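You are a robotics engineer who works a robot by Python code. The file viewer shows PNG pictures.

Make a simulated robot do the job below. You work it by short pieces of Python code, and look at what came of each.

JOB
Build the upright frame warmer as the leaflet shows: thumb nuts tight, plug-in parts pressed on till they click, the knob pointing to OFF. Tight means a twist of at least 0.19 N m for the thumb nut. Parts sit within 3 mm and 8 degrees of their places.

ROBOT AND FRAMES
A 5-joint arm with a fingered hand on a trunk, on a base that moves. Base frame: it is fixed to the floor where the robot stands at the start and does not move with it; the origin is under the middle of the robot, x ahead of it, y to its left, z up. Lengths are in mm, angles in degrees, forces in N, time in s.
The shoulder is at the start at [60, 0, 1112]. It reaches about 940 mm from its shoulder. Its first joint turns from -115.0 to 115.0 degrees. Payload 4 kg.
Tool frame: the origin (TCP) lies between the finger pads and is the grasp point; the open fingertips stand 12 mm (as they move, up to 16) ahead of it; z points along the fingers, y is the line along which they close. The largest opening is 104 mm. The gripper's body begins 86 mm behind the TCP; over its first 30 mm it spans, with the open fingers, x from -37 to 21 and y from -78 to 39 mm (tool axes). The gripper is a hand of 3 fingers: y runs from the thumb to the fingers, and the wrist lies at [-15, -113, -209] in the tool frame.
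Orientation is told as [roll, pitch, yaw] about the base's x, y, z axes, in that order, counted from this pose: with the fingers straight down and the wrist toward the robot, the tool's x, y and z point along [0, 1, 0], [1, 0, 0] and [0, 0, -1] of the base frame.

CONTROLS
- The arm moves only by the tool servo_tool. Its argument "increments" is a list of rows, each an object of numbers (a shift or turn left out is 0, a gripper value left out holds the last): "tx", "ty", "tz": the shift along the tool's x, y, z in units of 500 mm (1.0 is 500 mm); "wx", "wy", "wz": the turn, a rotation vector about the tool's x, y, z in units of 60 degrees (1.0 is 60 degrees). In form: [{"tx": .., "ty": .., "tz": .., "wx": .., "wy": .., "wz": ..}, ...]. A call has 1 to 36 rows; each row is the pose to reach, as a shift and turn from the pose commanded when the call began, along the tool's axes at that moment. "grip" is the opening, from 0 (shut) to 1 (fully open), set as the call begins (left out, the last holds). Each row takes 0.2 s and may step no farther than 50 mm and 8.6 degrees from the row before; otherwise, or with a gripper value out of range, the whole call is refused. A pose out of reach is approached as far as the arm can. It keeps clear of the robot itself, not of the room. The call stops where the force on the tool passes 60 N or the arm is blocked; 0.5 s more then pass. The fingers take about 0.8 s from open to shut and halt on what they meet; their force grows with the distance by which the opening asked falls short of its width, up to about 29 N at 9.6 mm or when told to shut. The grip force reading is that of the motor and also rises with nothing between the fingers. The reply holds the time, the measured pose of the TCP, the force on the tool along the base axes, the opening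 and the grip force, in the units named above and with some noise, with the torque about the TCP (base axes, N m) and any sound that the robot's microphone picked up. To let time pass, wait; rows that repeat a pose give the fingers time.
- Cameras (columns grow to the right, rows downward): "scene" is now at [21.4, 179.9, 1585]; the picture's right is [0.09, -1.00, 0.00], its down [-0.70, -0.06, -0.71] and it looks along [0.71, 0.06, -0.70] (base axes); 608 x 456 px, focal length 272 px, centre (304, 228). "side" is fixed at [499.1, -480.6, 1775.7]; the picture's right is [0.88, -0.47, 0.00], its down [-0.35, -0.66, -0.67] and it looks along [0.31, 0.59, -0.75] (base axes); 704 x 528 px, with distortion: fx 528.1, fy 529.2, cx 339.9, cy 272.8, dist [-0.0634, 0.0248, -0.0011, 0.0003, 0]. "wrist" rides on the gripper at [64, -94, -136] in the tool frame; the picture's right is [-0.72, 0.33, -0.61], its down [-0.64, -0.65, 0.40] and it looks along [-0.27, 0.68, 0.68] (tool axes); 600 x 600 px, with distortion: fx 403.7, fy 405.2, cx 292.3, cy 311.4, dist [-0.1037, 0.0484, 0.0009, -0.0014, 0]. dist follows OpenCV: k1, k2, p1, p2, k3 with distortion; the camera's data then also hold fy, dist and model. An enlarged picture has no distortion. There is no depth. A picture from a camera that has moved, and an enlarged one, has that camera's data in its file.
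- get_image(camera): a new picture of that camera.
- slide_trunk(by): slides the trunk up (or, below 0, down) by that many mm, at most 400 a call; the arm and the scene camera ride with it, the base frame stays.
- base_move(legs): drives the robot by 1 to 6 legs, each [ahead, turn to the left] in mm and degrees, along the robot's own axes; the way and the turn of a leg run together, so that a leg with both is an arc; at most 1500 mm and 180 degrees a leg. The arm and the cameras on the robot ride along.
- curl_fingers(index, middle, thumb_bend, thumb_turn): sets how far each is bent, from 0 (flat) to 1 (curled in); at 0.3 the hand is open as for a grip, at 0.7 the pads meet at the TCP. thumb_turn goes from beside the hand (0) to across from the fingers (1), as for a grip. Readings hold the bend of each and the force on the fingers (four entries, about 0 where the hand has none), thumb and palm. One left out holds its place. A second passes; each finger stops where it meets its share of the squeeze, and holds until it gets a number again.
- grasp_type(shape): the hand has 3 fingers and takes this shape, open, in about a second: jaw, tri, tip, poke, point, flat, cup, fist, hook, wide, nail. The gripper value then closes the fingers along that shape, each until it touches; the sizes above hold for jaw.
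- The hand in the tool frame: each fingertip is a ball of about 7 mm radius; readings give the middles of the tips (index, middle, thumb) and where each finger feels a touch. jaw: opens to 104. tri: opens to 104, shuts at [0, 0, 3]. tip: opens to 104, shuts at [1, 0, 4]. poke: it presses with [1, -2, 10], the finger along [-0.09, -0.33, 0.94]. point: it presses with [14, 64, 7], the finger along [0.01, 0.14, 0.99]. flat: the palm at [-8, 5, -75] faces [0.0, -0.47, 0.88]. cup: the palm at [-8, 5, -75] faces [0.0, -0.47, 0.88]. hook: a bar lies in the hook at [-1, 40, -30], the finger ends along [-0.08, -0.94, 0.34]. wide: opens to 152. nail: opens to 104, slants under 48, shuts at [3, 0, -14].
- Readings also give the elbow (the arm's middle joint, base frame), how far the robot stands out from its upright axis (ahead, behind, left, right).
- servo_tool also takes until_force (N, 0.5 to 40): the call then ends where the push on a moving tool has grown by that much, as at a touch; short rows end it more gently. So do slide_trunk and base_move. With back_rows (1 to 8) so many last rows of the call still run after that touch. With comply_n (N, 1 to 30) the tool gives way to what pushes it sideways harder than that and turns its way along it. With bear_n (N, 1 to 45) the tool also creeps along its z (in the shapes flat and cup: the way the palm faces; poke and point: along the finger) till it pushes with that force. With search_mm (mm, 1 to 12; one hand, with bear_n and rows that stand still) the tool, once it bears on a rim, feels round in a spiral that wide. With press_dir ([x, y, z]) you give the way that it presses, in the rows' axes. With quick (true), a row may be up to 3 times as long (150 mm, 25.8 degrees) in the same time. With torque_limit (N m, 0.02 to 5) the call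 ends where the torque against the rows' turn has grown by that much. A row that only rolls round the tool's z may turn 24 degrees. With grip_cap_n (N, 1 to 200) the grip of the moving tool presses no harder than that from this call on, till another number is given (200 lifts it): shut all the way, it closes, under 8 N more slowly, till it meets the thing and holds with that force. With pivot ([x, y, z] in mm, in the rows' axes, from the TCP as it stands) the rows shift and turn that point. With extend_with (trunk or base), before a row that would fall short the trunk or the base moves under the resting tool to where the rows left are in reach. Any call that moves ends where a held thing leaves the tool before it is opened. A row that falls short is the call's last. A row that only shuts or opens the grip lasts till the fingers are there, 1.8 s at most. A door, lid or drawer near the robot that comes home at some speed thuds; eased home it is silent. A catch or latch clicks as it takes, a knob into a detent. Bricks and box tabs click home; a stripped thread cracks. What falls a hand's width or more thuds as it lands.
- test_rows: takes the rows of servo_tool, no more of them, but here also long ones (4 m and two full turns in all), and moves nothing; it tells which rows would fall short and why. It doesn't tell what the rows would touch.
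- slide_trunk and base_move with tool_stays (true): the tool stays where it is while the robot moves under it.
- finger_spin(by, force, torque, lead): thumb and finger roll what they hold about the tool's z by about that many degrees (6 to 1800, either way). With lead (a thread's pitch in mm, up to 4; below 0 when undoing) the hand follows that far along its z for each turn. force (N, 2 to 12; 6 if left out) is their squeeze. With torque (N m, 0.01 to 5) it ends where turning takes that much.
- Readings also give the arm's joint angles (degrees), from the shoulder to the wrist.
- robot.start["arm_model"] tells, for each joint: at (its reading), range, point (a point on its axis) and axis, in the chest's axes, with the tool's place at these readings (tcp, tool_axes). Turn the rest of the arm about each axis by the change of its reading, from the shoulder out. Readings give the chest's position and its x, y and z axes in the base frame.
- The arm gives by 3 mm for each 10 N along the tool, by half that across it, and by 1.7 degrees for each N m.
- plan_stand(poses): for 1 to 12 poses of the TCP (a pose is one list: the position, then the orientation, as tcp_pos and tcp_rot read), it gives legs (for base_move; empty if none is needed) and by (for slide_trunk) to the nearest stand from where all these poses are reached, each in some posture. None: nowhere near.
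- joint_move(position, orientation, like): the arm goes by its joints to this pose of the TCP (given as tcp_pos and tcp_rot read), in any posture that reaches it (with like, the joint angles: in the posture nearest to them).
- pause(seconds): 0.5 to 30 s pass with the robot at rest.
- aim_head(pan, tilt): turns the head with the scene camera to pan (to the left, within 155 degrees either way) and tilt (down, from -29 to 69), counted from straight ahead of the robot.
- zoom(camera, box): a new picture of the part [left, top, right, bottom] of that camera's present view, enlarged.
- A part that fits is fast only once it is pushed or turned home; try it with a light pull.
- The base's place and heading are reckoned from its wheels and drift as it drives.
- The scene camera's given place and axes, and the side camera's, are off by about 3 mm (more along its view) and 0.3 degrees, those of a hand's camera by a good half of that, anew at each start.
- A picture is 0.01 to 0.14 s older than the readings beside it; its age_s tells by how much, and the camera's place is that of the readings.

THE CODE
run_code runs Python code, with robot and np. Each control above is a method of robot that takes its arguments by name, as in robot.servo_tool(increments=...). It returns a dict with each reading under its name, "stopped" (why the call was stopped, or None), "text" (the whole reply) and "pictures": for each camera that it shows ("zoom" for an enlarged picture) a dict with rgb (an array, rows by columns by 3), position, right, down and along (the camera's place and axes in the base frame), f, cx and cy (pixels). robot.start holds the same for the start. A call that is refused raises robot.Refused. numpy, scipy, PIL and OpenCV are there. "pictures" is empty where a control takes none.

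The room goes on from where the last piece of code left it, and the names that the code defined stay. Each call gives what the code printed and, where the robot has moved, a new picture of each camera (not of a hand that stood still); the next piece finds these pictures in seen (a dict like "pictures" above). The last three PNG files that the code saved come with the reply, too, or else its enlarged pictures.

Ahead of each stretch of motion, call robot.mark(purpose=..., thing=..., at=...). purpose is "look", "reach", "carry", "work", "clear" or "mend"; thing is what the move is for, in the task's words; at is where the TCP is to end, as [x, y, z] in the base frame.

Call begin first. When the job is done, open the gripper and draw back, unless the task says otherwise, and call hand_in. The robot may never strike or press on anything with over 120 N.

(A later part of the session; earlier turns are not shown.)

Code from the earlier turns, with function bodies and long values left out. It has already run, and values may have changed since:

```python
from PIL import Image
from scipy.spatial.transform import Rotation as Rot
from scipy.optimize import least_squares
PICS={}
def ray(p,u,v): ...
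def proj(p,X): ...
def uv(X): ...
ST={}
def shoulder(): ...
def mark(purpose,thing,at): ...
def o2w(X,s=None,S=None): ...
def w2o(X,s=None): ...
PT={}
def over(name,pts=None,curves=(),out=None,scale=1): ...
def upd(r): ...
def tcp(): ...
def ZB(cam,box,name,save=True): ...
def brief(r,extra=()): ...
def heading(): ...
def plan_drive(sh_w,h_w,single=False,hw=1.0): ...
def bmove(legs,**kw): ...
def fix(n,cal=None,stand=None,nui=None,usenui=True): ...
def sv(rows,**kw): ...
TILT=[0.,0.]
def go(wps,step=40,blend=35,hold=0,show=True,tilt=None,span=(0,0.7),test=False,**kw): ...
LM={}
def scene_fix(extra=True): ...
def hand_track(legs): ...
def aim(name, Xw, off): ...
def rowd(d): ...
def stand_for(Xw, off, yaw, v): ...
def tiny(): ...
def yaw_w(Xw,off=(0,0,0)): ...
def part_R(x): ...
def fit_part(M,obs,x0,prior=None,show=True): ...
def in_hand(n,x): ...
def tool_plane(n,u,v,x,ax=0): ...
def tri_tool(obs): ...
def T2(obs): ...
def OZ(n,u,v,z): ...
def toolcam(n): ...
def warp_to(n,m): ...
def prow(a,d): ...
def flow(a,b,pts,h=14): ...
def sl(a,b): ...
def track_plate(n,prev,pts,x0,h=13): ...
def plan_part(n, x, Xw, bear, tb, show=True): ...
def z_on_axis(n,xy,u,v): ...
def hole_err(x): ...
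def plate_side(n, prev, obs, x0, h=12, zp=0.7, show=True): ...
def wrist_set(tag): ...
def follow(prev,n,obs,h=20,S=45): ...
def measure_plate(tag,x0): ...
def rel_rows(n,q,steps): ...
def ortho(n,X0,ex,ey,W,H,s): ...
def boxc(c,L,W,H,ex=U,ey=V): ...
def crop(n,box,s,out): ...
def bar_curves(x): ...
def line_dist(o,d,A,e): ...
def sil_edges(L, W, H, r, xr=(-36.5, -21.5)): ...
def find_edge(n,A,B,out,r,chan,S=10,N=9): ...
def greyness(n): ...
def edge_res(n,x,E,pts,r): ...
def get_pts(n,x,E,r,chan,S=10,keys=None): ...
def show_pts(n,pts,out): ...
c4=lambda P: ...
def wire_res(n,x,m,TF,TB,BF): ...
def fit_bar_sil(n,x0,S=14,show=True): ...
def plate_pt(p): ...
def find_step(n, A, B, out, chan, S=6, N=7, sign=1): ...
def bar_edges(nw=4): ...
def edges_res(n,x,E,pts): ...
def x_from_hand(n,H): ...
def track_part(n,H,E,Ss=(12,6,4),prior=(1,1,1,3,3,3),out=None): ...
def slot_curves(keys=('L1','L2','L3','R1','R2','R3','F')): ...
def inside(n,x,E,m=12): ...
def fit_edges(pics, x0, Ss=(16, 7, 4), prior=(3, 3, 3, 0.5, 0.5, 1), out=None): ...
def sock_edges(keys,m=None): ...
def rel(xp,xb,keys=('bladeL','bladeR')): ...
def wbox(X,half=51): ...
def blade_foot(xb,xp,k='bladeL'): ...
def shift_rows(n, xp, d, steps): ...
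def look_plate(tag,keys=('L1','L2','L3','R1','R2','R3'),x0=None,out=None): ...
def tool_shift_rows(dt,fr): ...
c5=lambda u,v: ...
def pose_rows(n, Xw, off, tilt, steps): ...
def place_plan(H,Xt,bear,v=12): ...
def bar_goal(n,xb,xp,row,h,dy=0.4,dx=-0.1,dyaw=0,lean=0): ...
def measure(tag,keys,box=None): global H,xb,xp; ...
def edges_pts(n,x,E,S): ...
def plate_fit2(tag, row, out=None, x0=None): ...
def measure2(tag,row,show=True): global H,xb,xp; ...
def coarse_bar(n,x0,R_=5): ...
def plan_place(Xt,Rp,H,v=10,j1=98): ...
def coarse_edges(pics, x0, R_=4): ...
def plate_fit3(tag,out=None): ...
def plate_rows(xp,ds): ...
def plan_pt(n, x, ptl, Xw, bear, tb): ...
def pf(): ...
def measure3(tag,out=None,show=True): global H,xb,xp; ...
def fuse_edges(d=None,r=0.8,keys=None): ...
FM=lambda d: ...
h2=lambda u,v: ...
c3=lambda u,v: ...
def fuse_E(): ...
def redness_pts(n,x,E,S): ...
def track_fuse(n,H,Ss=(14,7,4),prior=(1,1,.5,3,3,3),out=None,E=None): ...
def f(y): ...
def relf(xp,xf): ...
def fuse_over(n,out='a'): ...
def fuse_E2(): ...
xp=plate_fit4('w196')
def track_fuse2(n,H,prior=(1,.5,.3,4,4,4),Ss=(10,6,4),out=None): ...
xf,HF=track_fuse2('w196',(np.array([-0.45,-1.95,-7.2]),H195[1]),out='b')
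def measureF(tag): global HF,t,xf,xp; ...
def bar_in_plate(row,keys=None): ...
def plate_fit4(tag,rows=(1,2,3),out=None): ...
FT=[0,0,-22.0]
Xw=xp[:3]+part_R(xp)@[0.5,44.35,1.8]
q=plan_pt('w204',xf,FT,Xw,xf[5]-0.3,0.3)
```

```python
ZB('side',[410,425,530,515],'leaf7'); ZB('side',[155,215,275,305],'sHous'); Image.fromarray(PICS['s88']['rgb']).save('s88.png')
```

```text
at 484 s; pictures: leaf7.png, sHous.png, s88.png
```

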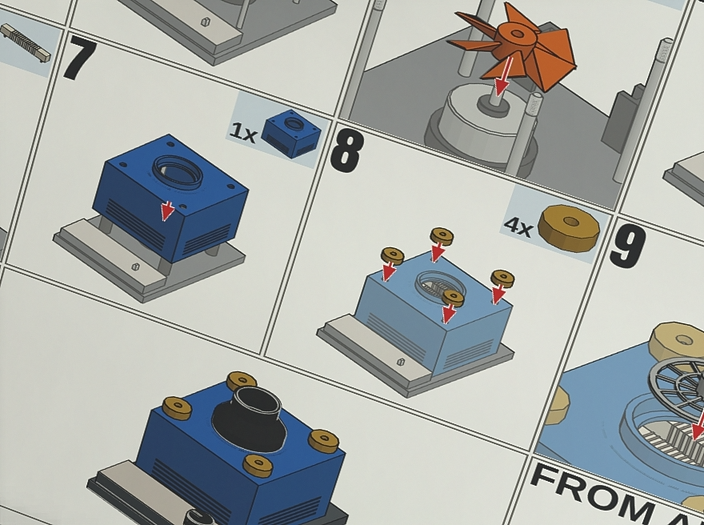

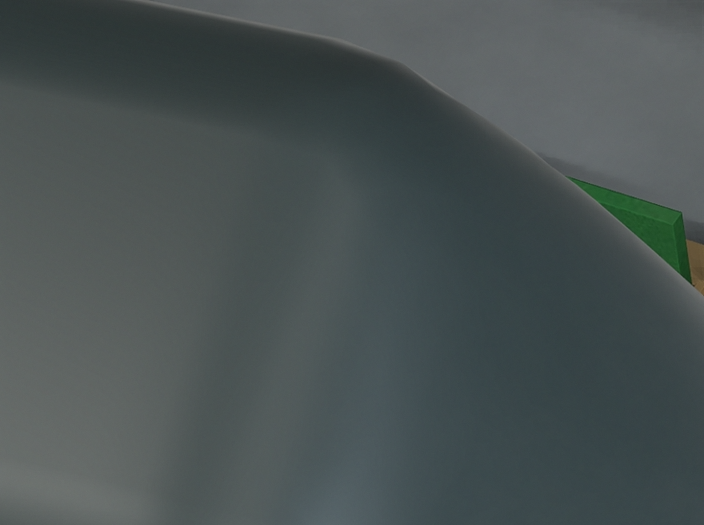

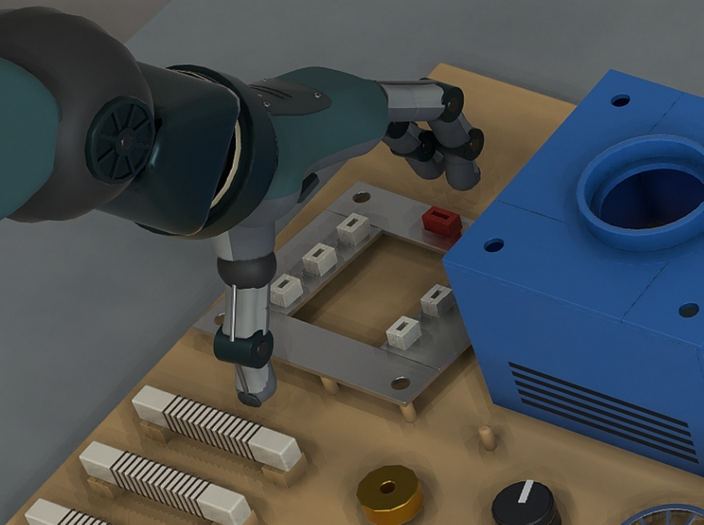

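```python
HC=np.mean([PT[k] for k in ('hBL','hBR','hFL','hFR')],0); print(uv(HC))
sh=stand_for(HC,[0,0,-7],38.7,22); print(uv(sh))
lg=plan_drive(sh,-58); print(hand_track(lg),ST['joint angles'])
mark('reach','housing',w2o(HC)-[0,0,7])
r=upd(robot.grasp_type(shape='wide')); brief(r)
bmove(lg); scene_fix()
print('yaw at housing',yaw_w(HC,[0,0,-7]),'hand uv',uv(o2w(tcp())))
ZB('side',[155,215,275,305],'sHous')
```

```text
[ 32.94 782.01 873.7 ]
[48.04 22.    0.  ]
legs [[-307.0, -23.37], [-307.0, 2.06]] end heading -63.4 centre uv [-11.55  29.  ] max v 29.0
[[408. 619.]
 [397. 620.]
 [385. 621.]
 [374. 624.]
 [293. 636.]
 [211. 648.]
 [129. 658.]
 [ 47. 668.]] [-95.5, 39.6, 0.0, 92.6, 0.0, 10.6, -0.1]
t=485.3 P=[758.69  -5.91 930.14] (read [758.6, -4.3, 929.2]) rot=[0.0, -0.3, 53.3] F=[0.4, -0.4, 0.3] T=[-0.01, 0.0, 0.03] w=147.6 g=0.1 ff=[0.1, 0.0, 0.0, 0.1, 0.0, 0.0] tips=[[5.4, 79.8, -13.0], [-12.4, 77.0, -10.8], [-1.3, -80.9, -13.1]] stopped=None
t=489.2 P=[610.6  312.01 930.18] (read [609.7, 312.4, 930.8]) rot=[0.0, -0.2, 31.1] F=[-0.3, 0.1, -0.4] T=[0.0, -0.01, -0.02] w=150.8 g=0.0 ff=[0.0, 0.0, 0.1, 0.0, 0.0, 0.1] tips=[[5.5, 82.6, -14.7], [-10.3, 83.0, -13.7], [0.6, -83.9, -15.6]] stopped=None joint angles=[-95.5, 39.6, 0.0, 92.6, 0.0, 10.6, 0.0] robot x, y, heading=[35.0, 16.8, -64.3]
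   shoulder uv [  63.81   20.84 1110.99] heading -64.41891055268691
stand [-42.87  66.86   6.14] n 11 res {'nut1': 0.2, 'nut2': 0.2, 'knob': 0.7, 'hFL': 0.4, 'nut4': 0.3, 'hBL': 0.4, 'bBR': 0.6, 'bBL': 0.4, 'Brez': 2.0, 'OFF': 2.2}
   shoulder uv [  50.92   21.   1110.99] heading -58.28
yaw at housing 38.9162819182688 hand uv [ 51.38 670.87 930.18]
at 489 s; pictures: scene, wrist, side, sHous.png
```

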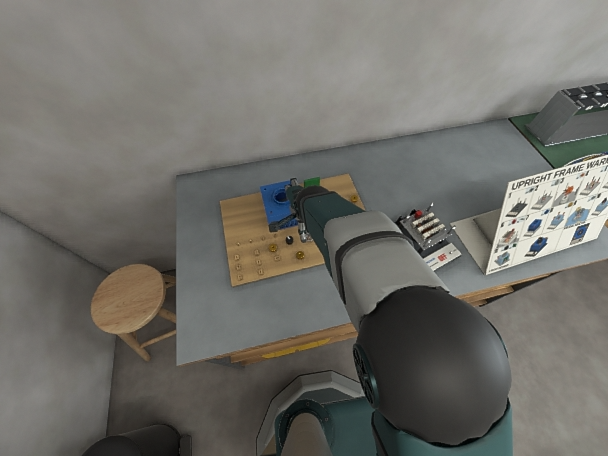

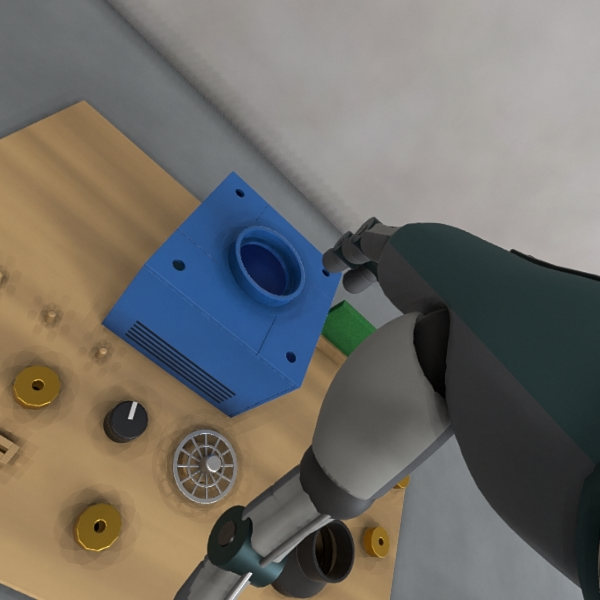

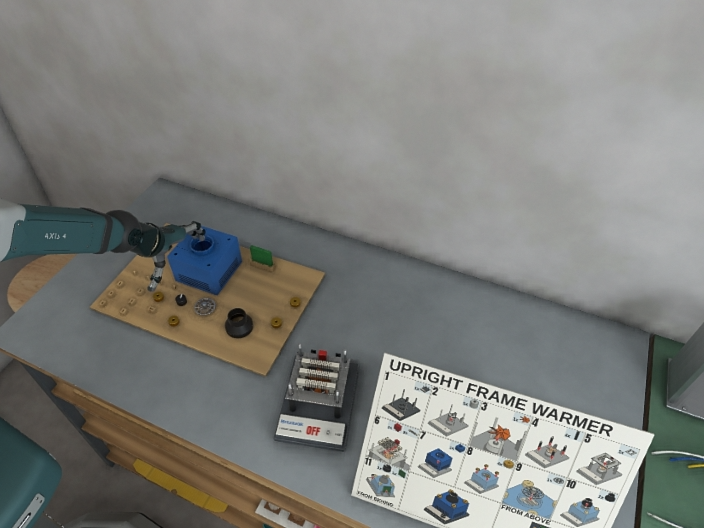

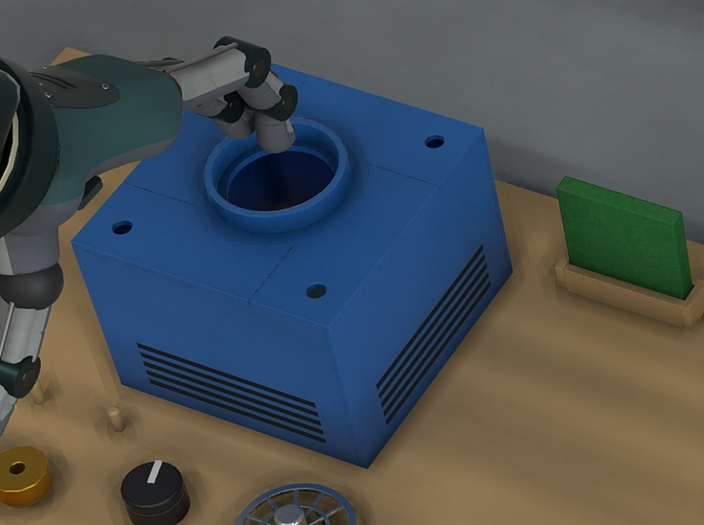

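```python
ZB('wrist',[90,160,350,420],'w208',False); crop('w208',(0,0,600,600),2,'a')
for k,b in {'FL':[128,214,230,316],'BL':[189,142,291,244],'FR':[240,306,342,408],'BR':[274,221,376,323],'col':[217,215,319,317],'knob':[75,370,177,472],'grille':[155,415,257,517],'nut2':[48,476,150,578],'nut1':[0,336,102,438]}.items(): ZB('wrist',b,'w208'+k,False)
im=np.vstack([np.hstack([PICS['w208FL']['rgb'],PICS['w208BL']['rgb']]),np.hstack([PICS['w208FR']['rgb'],PICS['w208col']['rgb']])]); Image.fromarray(im).save('b.png')
im=np.vstack([np.hstack([PICS['w208knob']['rgb'],PICS['w208grille']['rgb']]),np.hstack([PICS['w208nut2']['rgb'],PICS['w208nut1']['rgb']])]); Image.fromarray(im).save('c.png')
```

```text
at 489 s; pictures: a.png, b.png, c.png
```

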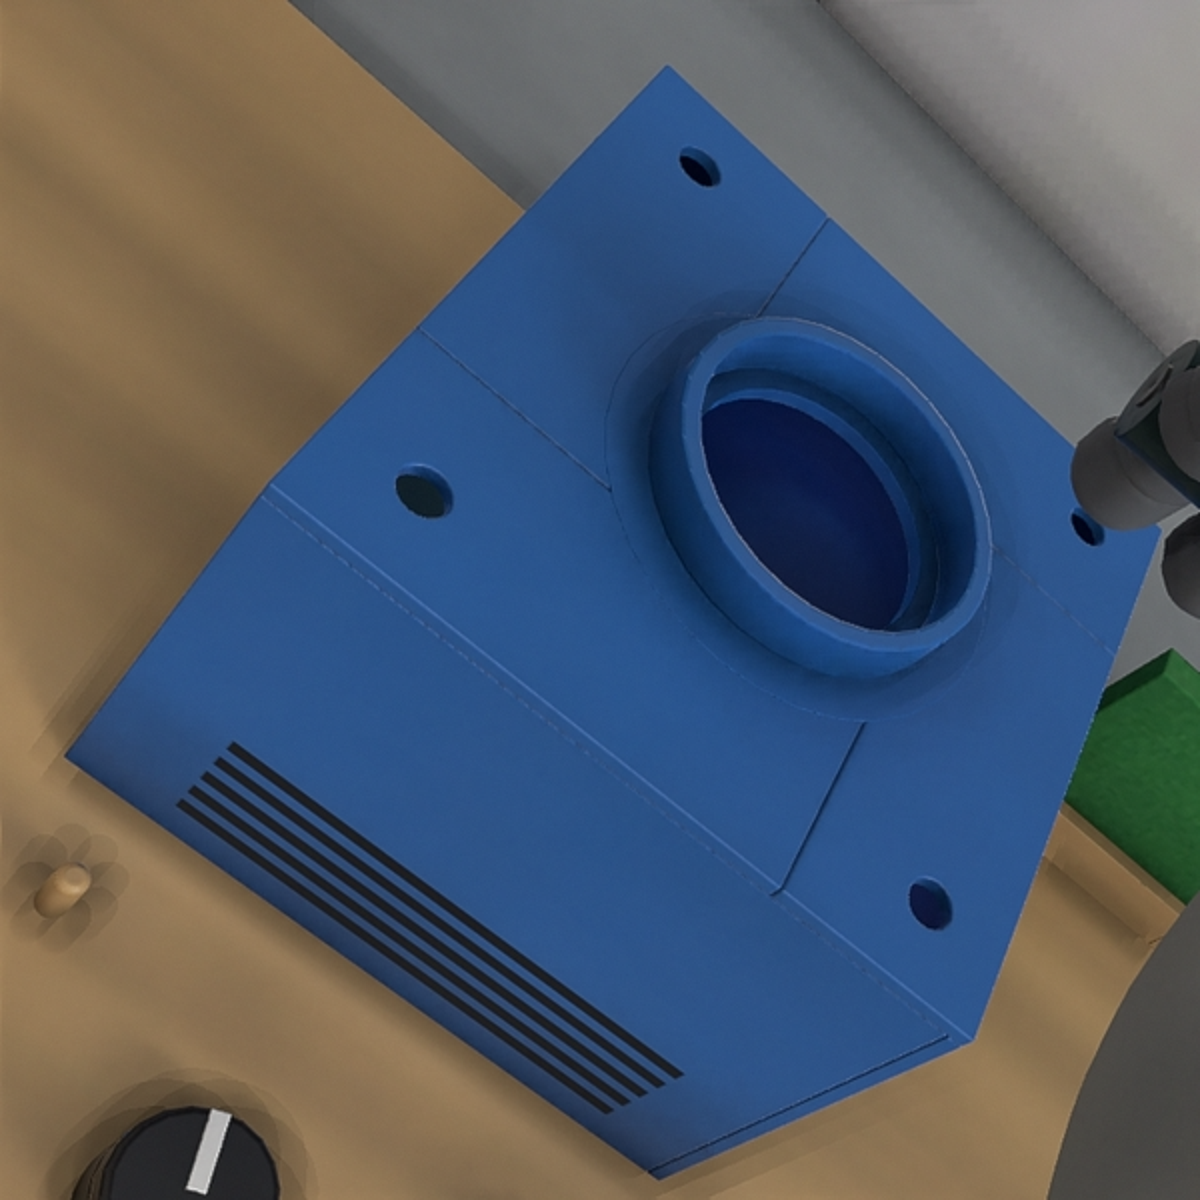

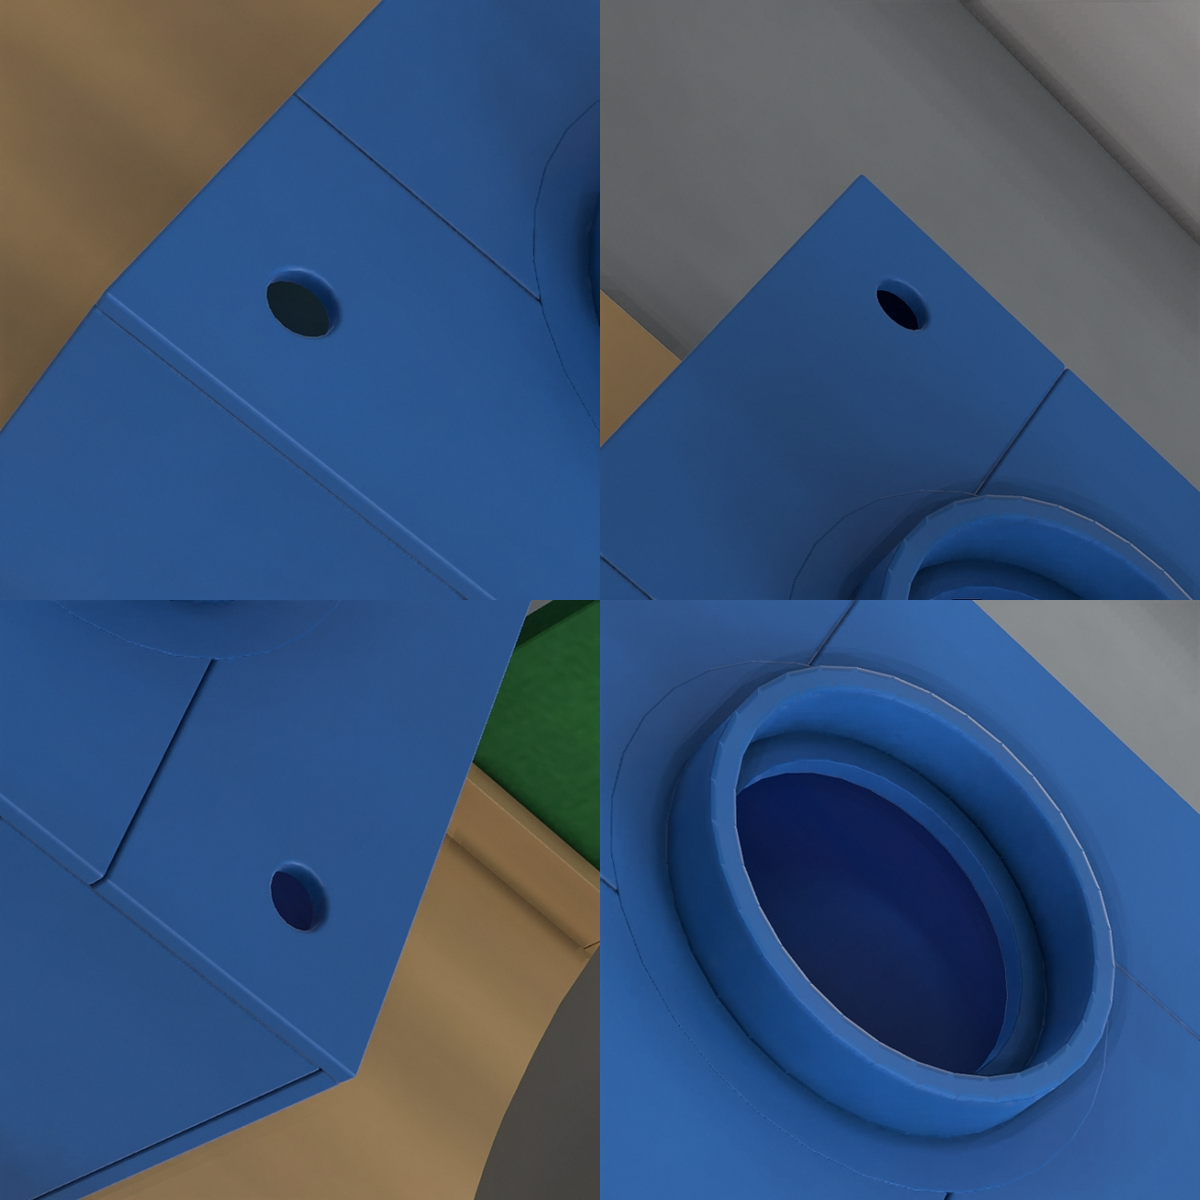

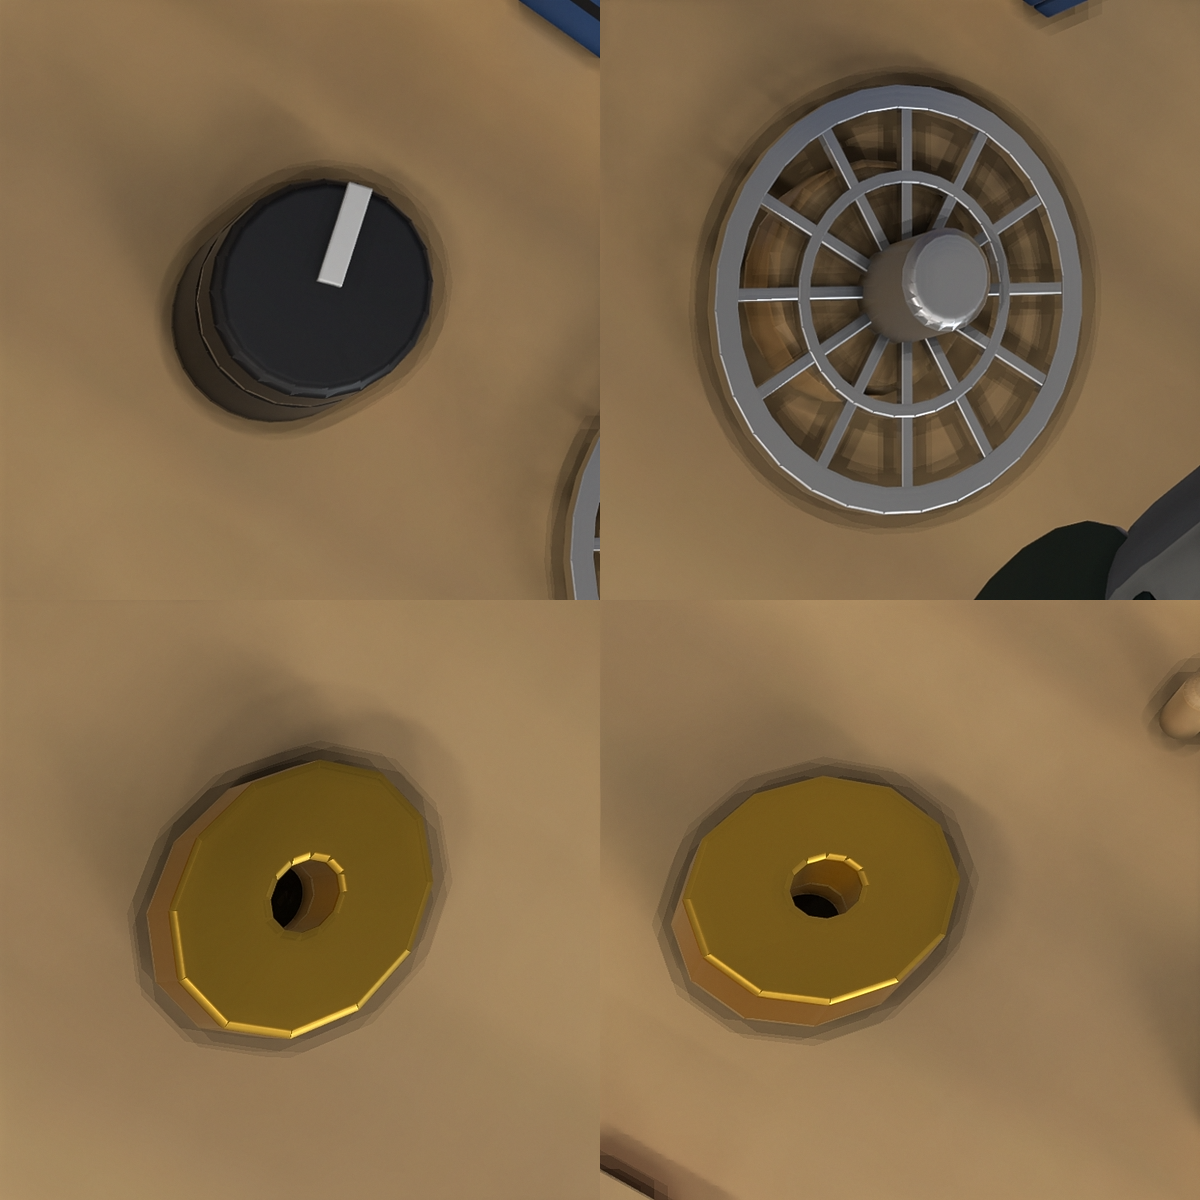

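```python
O=[('w208FL',(-46,-46,0),(303.5,302)),('w208BL',(-46,46,0),(303,304)),('w208FR',(46,-46,0),(299.5,297)),('w208',(46,46,0),h2(1087,527))]
Cn=[('w208BL',(-1,1,0),(262,174)),('w208FR',(1,-1,0),(356,477)),('w208FL',(-1,-1,0),(105,291)),('w208',(1,1,0),h2(1162,529)),('w208',(-1,-1,-1),h2(64,755)),('w208',(1,-1,-1),h2(660,1181))]
def f(y):
    R=part_R(y[:6]); o=[proj(fix(n),y[:3]+R@np.array(X,float))-p for n,X,p in O]+[proj(fix(n),y[:3]+R@(np.array(X)*[y[6],y[6],y[7]]))-p for n,X,p in Cn]
    return np.r_[np.concatenate(o),y[3:5]/.3]
s=least_squares(f,np.r_[HC,0,0,38.7,60.5,87.7],loss='soft_l1'); print(uv(s.x[:3]),s.x[3:],s.fun.round(1)); xh=s.x[:6]; HA,HH=s.x[6:]
def on_part(n,u,v,x,val,ax=2):
    o,d=ray(fix(n),u,v); R=part_R(x); o=(o-x[:3])@R; d=d@R; return o+d*(val-o[ax])/d[ax]
for p in ((233,742),(176,804),(684,1074),(608,1115)): print('louvre',on_part('w208',*h2(*p),xh,-HA,1).round(2))
for p in ((266,290),(340,318),(300,268),(312,337)): print('hole rim',(on_part('w208FL',*p,xh,0)-[-46,-46,0]).round(2))
def pc(x,c,r): return x[:3]+(np.array(c,float)+np.c_[r*np.cos(np.linspace(0,2*np.pi,49)),r*np.sin(np.linspace(0,2*np.pi,49)),np.zeros(49)])@part_R(x).T
over('w208col',curves=[pc(xh,[0,0,9],28),pc(xh,[0,0,9],24.5),pc(xh,[0,0,0],28),pc(xh,[0,0,0],24.5),pc(xh,[0,0,0],21)],out='a',scale=2)
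```

```text
[ 33.31 783.12 874.17] [-0.14 -0.05 38.55 60.82 87.93] [ 0.1 -0.1 -0.2 -0.1 -0.1 -0.1  0.3  0.1  0.  -0.3 -0.2 -0.   0.1  0.1  0.1  1.1  0.1  0.3  0.2  0.  -0.5 -0.2]
louvre [-43.21 -60.82 -54.54]
louvre [-43.33 -60.82 -79.61]
louvre [ 43.35 -60.82 -54.24]
louvre [ 43.72 -60.82 -79.68]
hole rim [-3.59 -1.94  0.  ]
hole rim [3.84 1.43 0.  ]
hole rim [-2.47  3.25  0.  ]
hole rim [ 2.89 -2.93  0.  ]
at 489 s; pictures: a.png
```

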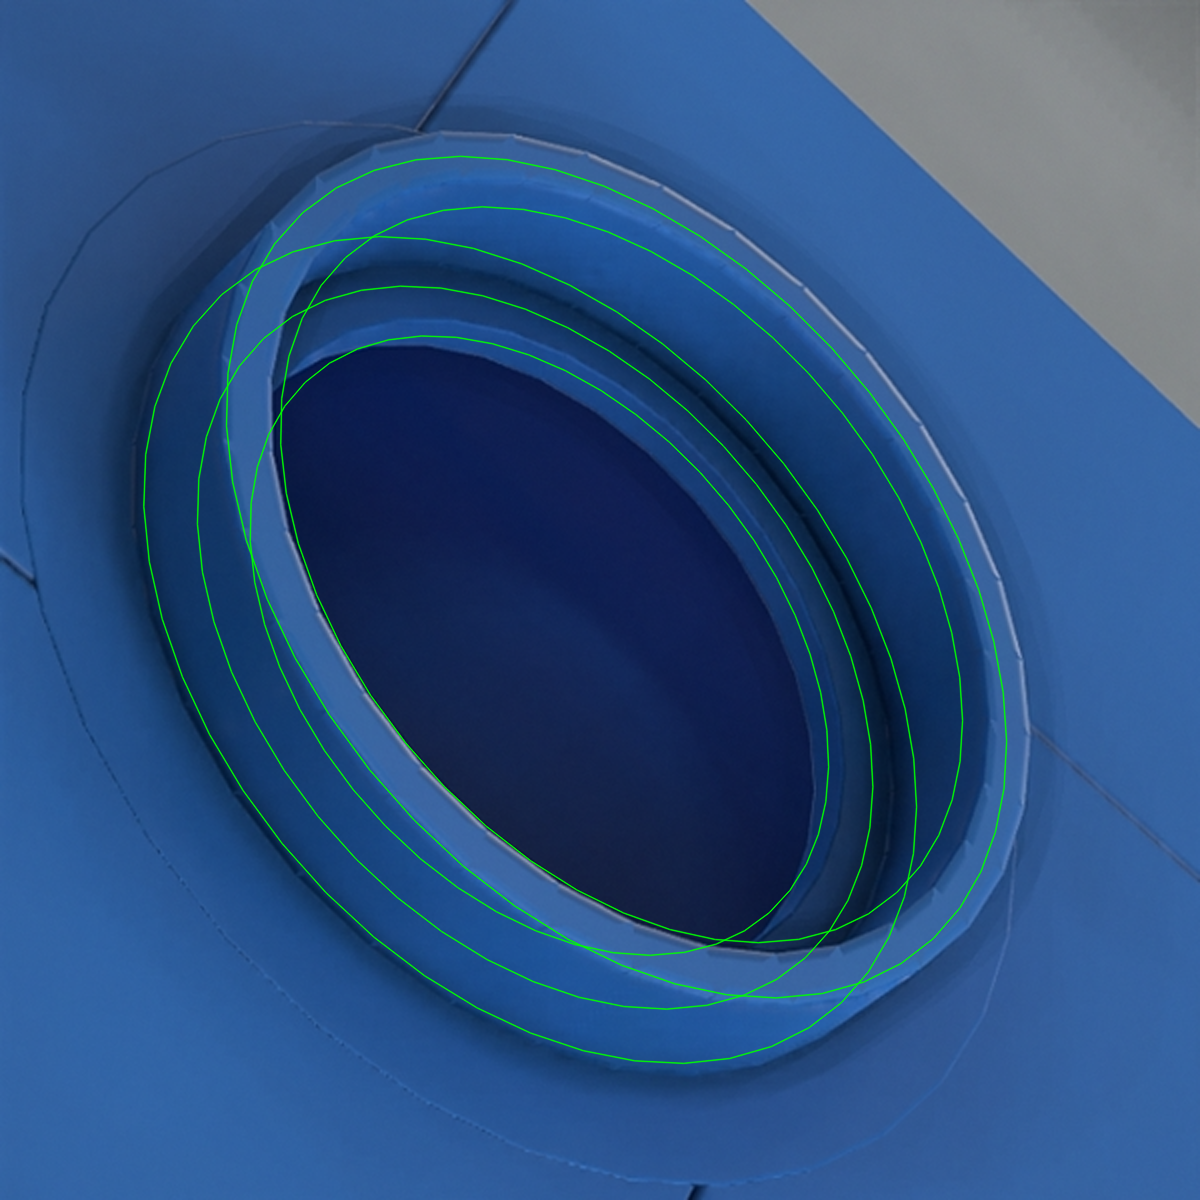

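```python
HOFF=np.array([0,0,-7.5])
Pg=aim('w208',xh[:3],HOFF); print(Pg)
go([Pg+[0,0,52],Pg],step=30,blend=35,hold=2,test=True)
go([Pg+[0,0,52],Pg],step=30,blend=35,hold=2,grip=0.89,grip_cap_n=20,until_force=None) if False else go([Pg+[0,0,52],Pg],step=30,blend=35,hold=2,grip=0.89,grip_cap_n=20)
ZB('side',[155,200,275,290],'s209'); ZB('wrist',[20,130,400,510],'w209',False)
over('w209',curves=[pc(xh,[a,b,0],4) for a in (-46,46) for b in (-46,46)]+[xh[:3]+c@part_R(xh).T for c in boxc([0,0,0],2*HA,2*HA,HH,[1,0,0],[0,1,0])],out='a',scale=2)
```

```text
[695.49 387.64 866.67]
9 every row is in reach
fingertips at the last pose, as now bent (base frame): [[761.0, 438.0, 881.0], [770.0, 423.0, 881.0], [624.0, 342.0, 882.0]]
t=491.2 P=[693.76 386.7  867.94] (read [693.5, 386.8, 867.0]) rot=[0.1, 0.0, 32.6] F=[-0.4, -1.0, 0.5] T=[0.01, -0.02, 0.0] w=134.2 g=0.0 ff=[0.0, 0.0, 0.1, 0.0, 0.2, 0.0] tips=[[5.2, 73.9, -6.4], [-10.9, 74.5, -6.0], [-0.4, -75.1, -7.7]] stopped=None
   >> mean force: [0.4, -0.22, -0.23]
   err [-1.73 -0.94  1.27]
at 491 s; pictures: scene, wrist, side, s209.png, a.png
```

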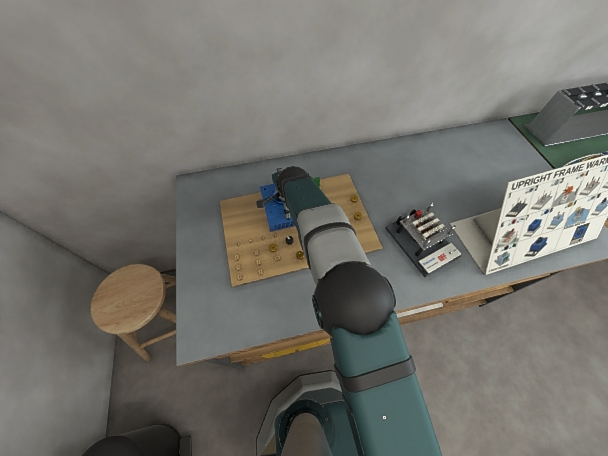

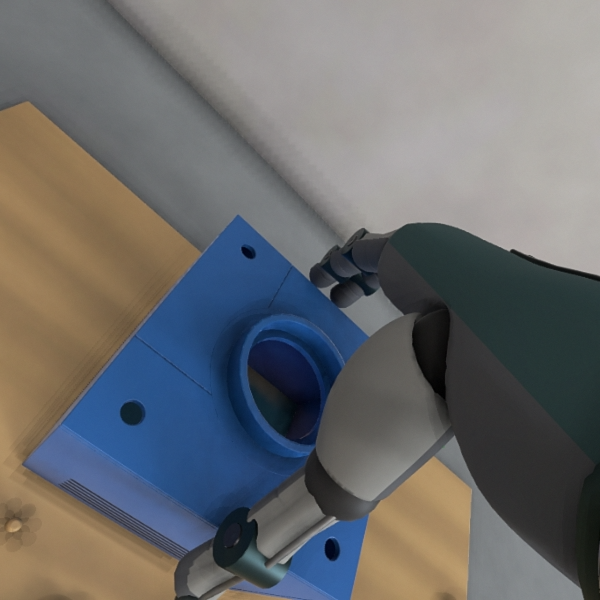

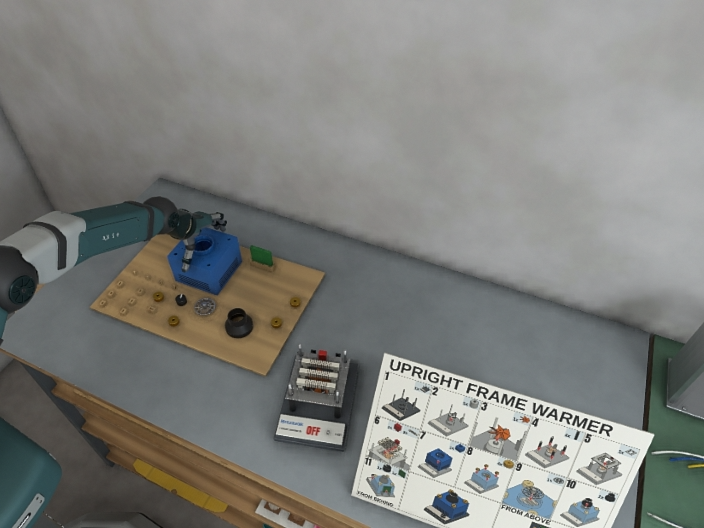

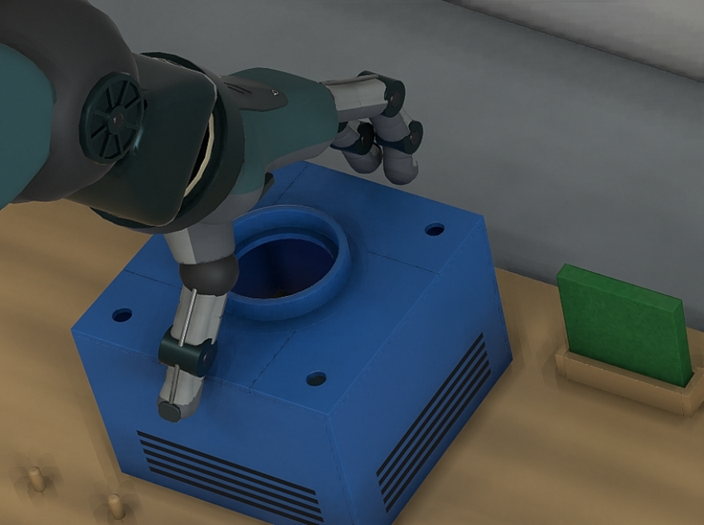

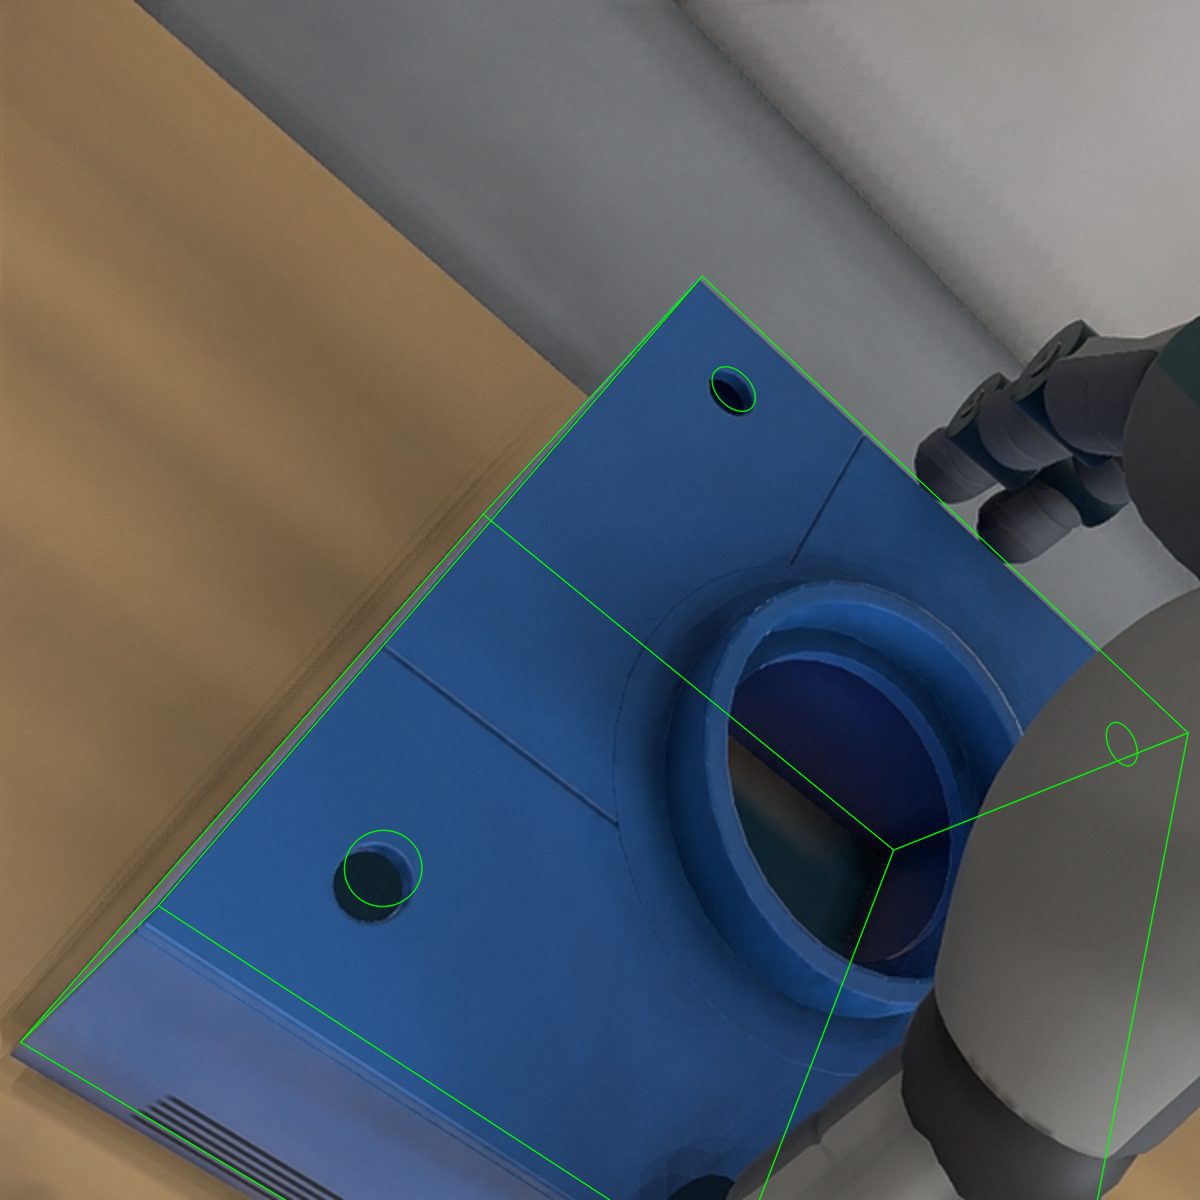

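```python
def arc_edges(c,rad,a0,a1,N,name,inward=True,r=0.25):
    E={}
    for i,a in enumerate(np.radians(np.linspace(a0,a1,N))):
        e=np.array([np.cos(a),np.sin(a),0]); t=np.array([-np.sin(a),np.cos(a),0]); sg=-1 if inward else 1
        X=np.array(c,float)+e*(rad-sg*r)-[0,0,r]; E[f'{name}_{i}x']=(X-t*.12,X+t*.12,e*sg+[0,0,1],r)
    return E
def hous_pics(tag,x):
    R=part_R(x); cam=(fix(tag)['position']-x[:3])@R; pics={}; r=.3; a=HA-r
    for k,c in (('FL',[-46,-46,0]),('BL',[-46,46,0]),('FR',[46,-46,0])):
        n=tag+k; ZB('wrist',wbox(x[:3]+R@np.array(c,float)),n,False); th=np.degrees(np.arctan2(cam[1]-c[1],cam[0]-c[0]))
        pics[n]=arc_edges(c,4.0,th-65,th+65,7,k)
    pics[tag+'BL']['tb']=([-56,a,-r],[-25,a,-r],[0,1,1],r)
    pics[tag+'FR']['tr']=([a,-56,-r],[a,-32,-r],[1,0,1],r)
    n=tag+'bot'; ZB('wrist',wbox(x[:3]+R@[-40,-HA,-HH]),n,False); pics[n]={'bf':([-57,-a,-HH+r],[-22,-a,-HH+r],[0,-1,-1],r)}
    return pics
def fit_hous(tag,x0,Ss=(22,9,5),out=None,prior=(3,3,3,1.5,1.5,2)):
    ZB('wrist',[20,130,400,510],tag,False)
    x=fit_edges(hous_pics(tag,x0),x0,Ss=Ss,prior=prior,out=out); H=in_hand(tag,x)
    print('in hand',H[0].round(2),np.degrees(Rot.from_matrix(np.diag([-1,1,-1.])@H[1]).as_rotvec()).round(2)); return x,H
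x0=fit_part({},[('w209',(-46,-46,0),*h2(372,883)),('w209',(-46,46,0),*h2(732,392)),('w209',(-HA,HA,0),*h2(701,279)),('w209',(-HA,-HA,-HH),*h2(11,1053))],xh,prior=(3,3,3,.2,.2,.3))
xh2,HHh=fit_hous('w210',x0,Ss=(9,5,4),out='o')
```

```text
part uv [ 33.31 780.88 875.17] tilt(back up, right down) [ 0.03 -0.1 ] bearing 38.48 px [ 0.6 -0.3  0.   0.4 -0.4 -0.1 -0.4  0.1]
fit uv [ 33.29 780.92 875.18] [-0.15  0.02 38.55] med res 0.027 n 216
in hand [-0.13 -0.22 -7.24] [-0.22  0.12 -0.13]
at 491 s; pictures: ow210BL.png, ow210FR.png, ow210bot.png
```

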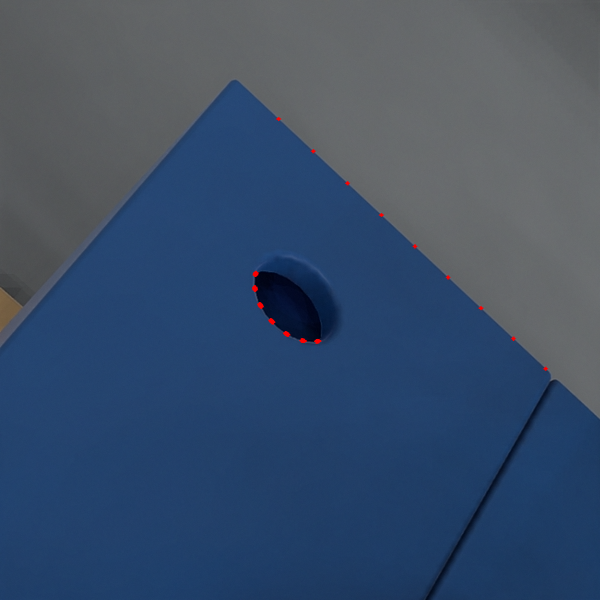

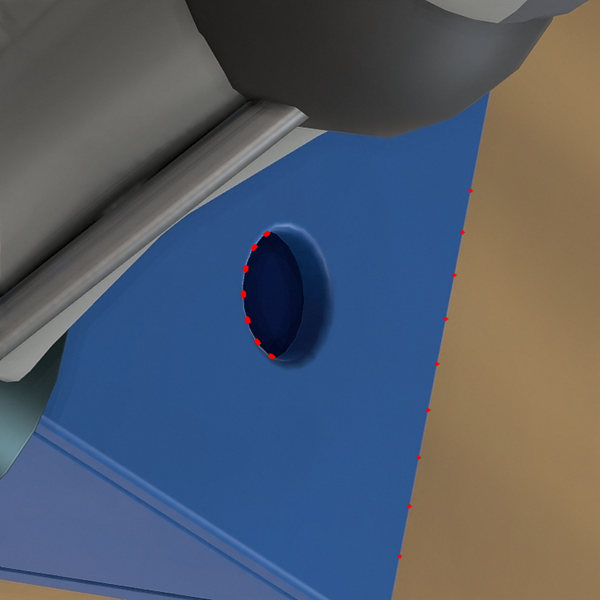

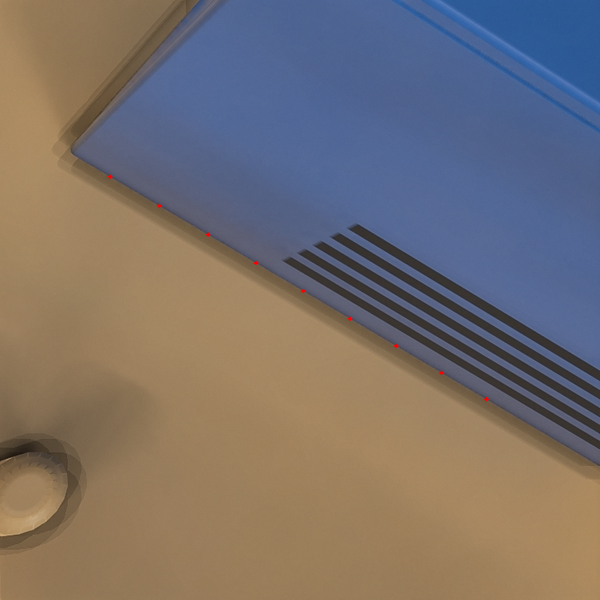

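```python
sv([rowd(np.array([0,0,-2.5]))]*5,grip=0,grip_cap_n=20)
x0=xh2.copy(); ZB('wrist',[20,130,400,510],'w211',False); x0=x_from_hand('w211',(HHh[0]-[0,0,2.5],HHh[1]))
xh2,HHh=fit_hous('w211',x0,out=None); ZB('side',[155,200,275,290],'s211')
```

```text
t=492.7 P=[693.89 386.81 864.67] (read [695.1, 385.2, 866.7]) rot=[0.0, 0.1, 32.6] F=[2.0, -0.7, 1.2] T=[-0.06, 0.11, 0.07] w=122.4 g=19.5 ff=[11.5, 6.3, 0.0, 0.0, 18.1, 0.0] tips=[[6.1, 65.5, -1.9], [-10.9, 64.1, -0.3], [0.5, -68.7, -2.5]] stopped=None
   >> mean force: [0.05, -0.06, 0.31]
   >> touch: [[7.4, 60.2, -10.9], [-11.5, 60.7, 0.0], [-0.1, -61.3, -11.1]]
fit uv [ 32.71 779.7  873.98] [-0.22  0.1  38.38] med res 0.027 n 216
in hand [ 0.44 -1.65 -9.3 ] [-0.05  0.16 -0.37]
at 493 s; pictures: scene, wrist, side, s211.png
```

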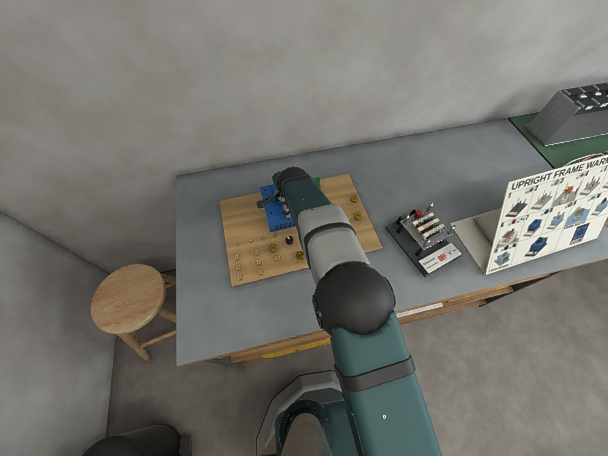

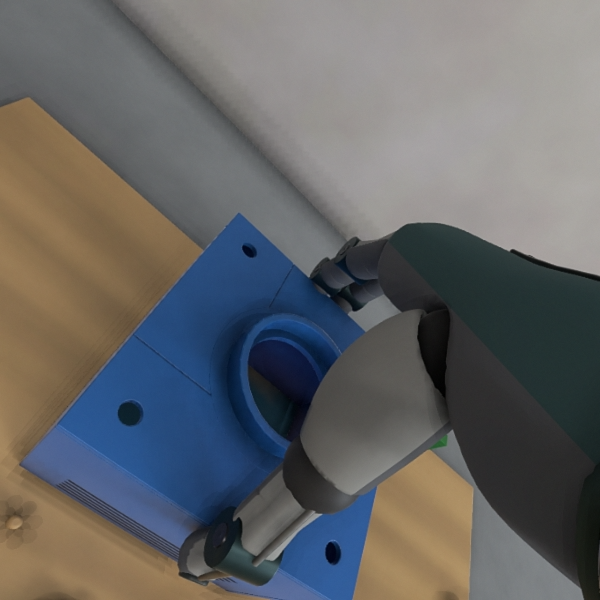

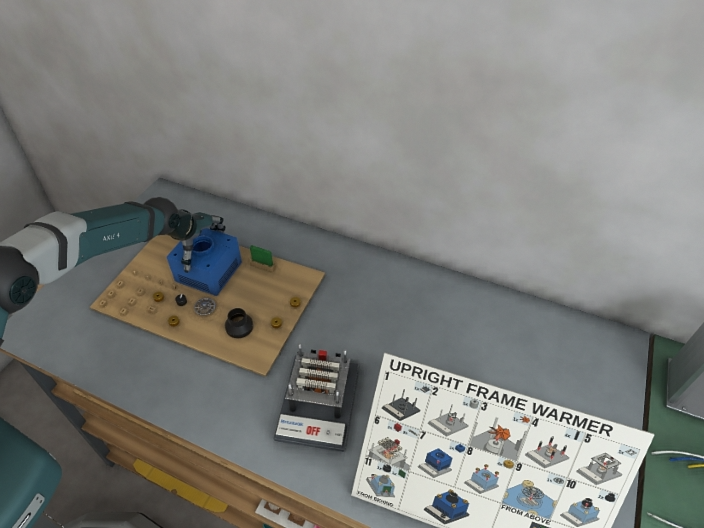

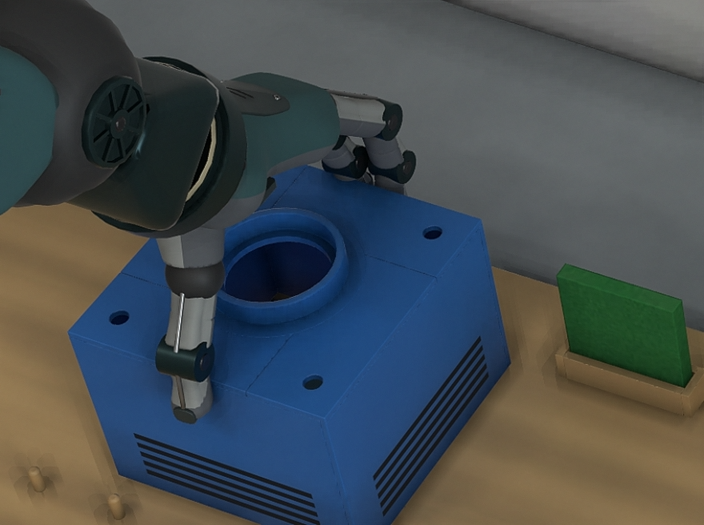

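```python
print(LM.keys() if isinstance(LM,dict) else LM)
print({k:np.round(v,1).tolist() for k,v in PT.items()})
print(tcp(), shoulder(), heading(), TILT, HHh, xh2)
```

```text
dict_keys(['nut1', 'nut2', 'knob', 'hFL', 'hFR', 'hBR', 'grille', 'nut3', 'nut4', 'hBL', 'bFR', 'bBR', 'bBL', 'Brez', 'OFF', 'fholder'])
{'rodBL': [709.4, 87.3, 892.1], 'rodFL': [653.4, 14.3, 892.1], 'rodFR': [726.3, -41.9, 892.1], 'rodBL0': [709.4, 87.1, 792.7], 'rodBR0': [782.4, 31.0, 792.7], 'rodFL0': [653.3, 14.2, 792.7], 'rodFR0': [726.2, -41.9, 792.7], 'ring': [718.5, 23.5, 802.8], 'panBL': [625.1, 7.9, 807.1], 'panBR': [727.7, -70.7, 807.1], 'panFL': [598.5, -26.2, 807.1], 'panFR': [701.5, -105.2, 807.1], 'shaft': [689.2, -72.0, 815.3], 'baseBL': [712.6, 130.0, 789.8], 'baseBR': [823.5, 45.8, 789.8], 'boardFR': [636.6, 119.7, 783.4], 'boardBL': [585.6, 693.2, 783.4], 'sp1': [463.0, 544.0, 840.3], 'sp2': [487.7, 512.6, 840.3], 'sp3': [512.8, 481.1, 840.3], 'sp4': [537.8, 450.0, 840.3], 'nut1': [493.7, 435.3, 799.5], 'nut2': [505.2, 346.8, 799.5], 'nut3': [712.4, 228.8, 799.5], 'nut4': [776.3, 262.2, 799.5], 'fan': [714.6, 294.9, 801.7], 'noz': [634.4, 265.1, 830.5], 'grille': [582.9, 352.6, 805.5], 'knob': [540.0, 400.3, 799.2], 'fuse': [470.4, 407.9, 807.6], 'mshaft': [539.3, 316.6, 832.4], 'hBL': [638.0, 527.9, 873.7], 'hBR': [695.5, 456.1, 873.7], 'hFL': [566.3, 470.3, 873.7], 'hFR': [623.8, 398.7, 873.7], 'hcBL': [640.2, 548.3, 873.6], 'hcBR': [716.1, 453.7, 873.7], 'hcFL': [545.8, 472.6, 873.6], 'hcFR': [621.6, 377.7, 873.5], 'hcFR0': [621.7, 378.0, 786.1], 'pBL': [545.0, 634.8, 787.7], 'pFL': [475.0, 575.2, 787.8], 'pfuse': [573.4, 598.5, 795.4], 'pL1': [537.2, 608.8, 795.4], 'pL2': [520.0, 594.0, 795.4], 'pL3': [502.7, 578.7, 795.4], 'pR3': [542.4, 531.7, 795.5], 'mtop': [539.3, 316.4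, 816.3], 'pBR': [604.9, 564.9, 787.8], 'pR1': [577.8, 562.0, 795.4], 'pR2': [560.3, 547.1, 795.4], 'fTFL': [737.5, 434.1, 845.1], 'fTBL': [743.6, 439.0, 845.1], 'fTBR': [778.7, 396.1, 845.1], 'fTFR': [772.7, 390.6, 845.1], 'rodBLm': [709.5, 86.9, 892.4], 'rodBRm': [782.1, 31.1, 892.5], 'rodFLm': [653.4, 14.4, 892.5], 'rodFRm': [726.4, -41.7, 892.4], 'pFR': [534.9, 505.3, 787.8], 'hcFL0': [545.8, 472.6, 786.0]}
[693.89 386.81 864.67] [  62.5   -37.23 1111.09] -64.43171998607569 [0.0, 0.0] (array([ 0.44, -1.65, -9.3 ]), array([[-1.  , -0.01, -0.  ],
       [-0.01,  1.  ,  0.  ],
       [ 0.  ,  0.  , -1.  ]])) [628.95 461.98 873.98  -0.22   0.1   38.38]
at 493 s; pictures: none, as the robot has not moved
```

```python
for c in ['scene','side','wrist']:
    p=robot.get_image(camera=c)['pictures'][c]; Image.fromarray(p['rgb']).save(c+'_now.png')
```

```text
at 493 s; pictures: scene_now.png, side_now.png, wrist_now.png
```

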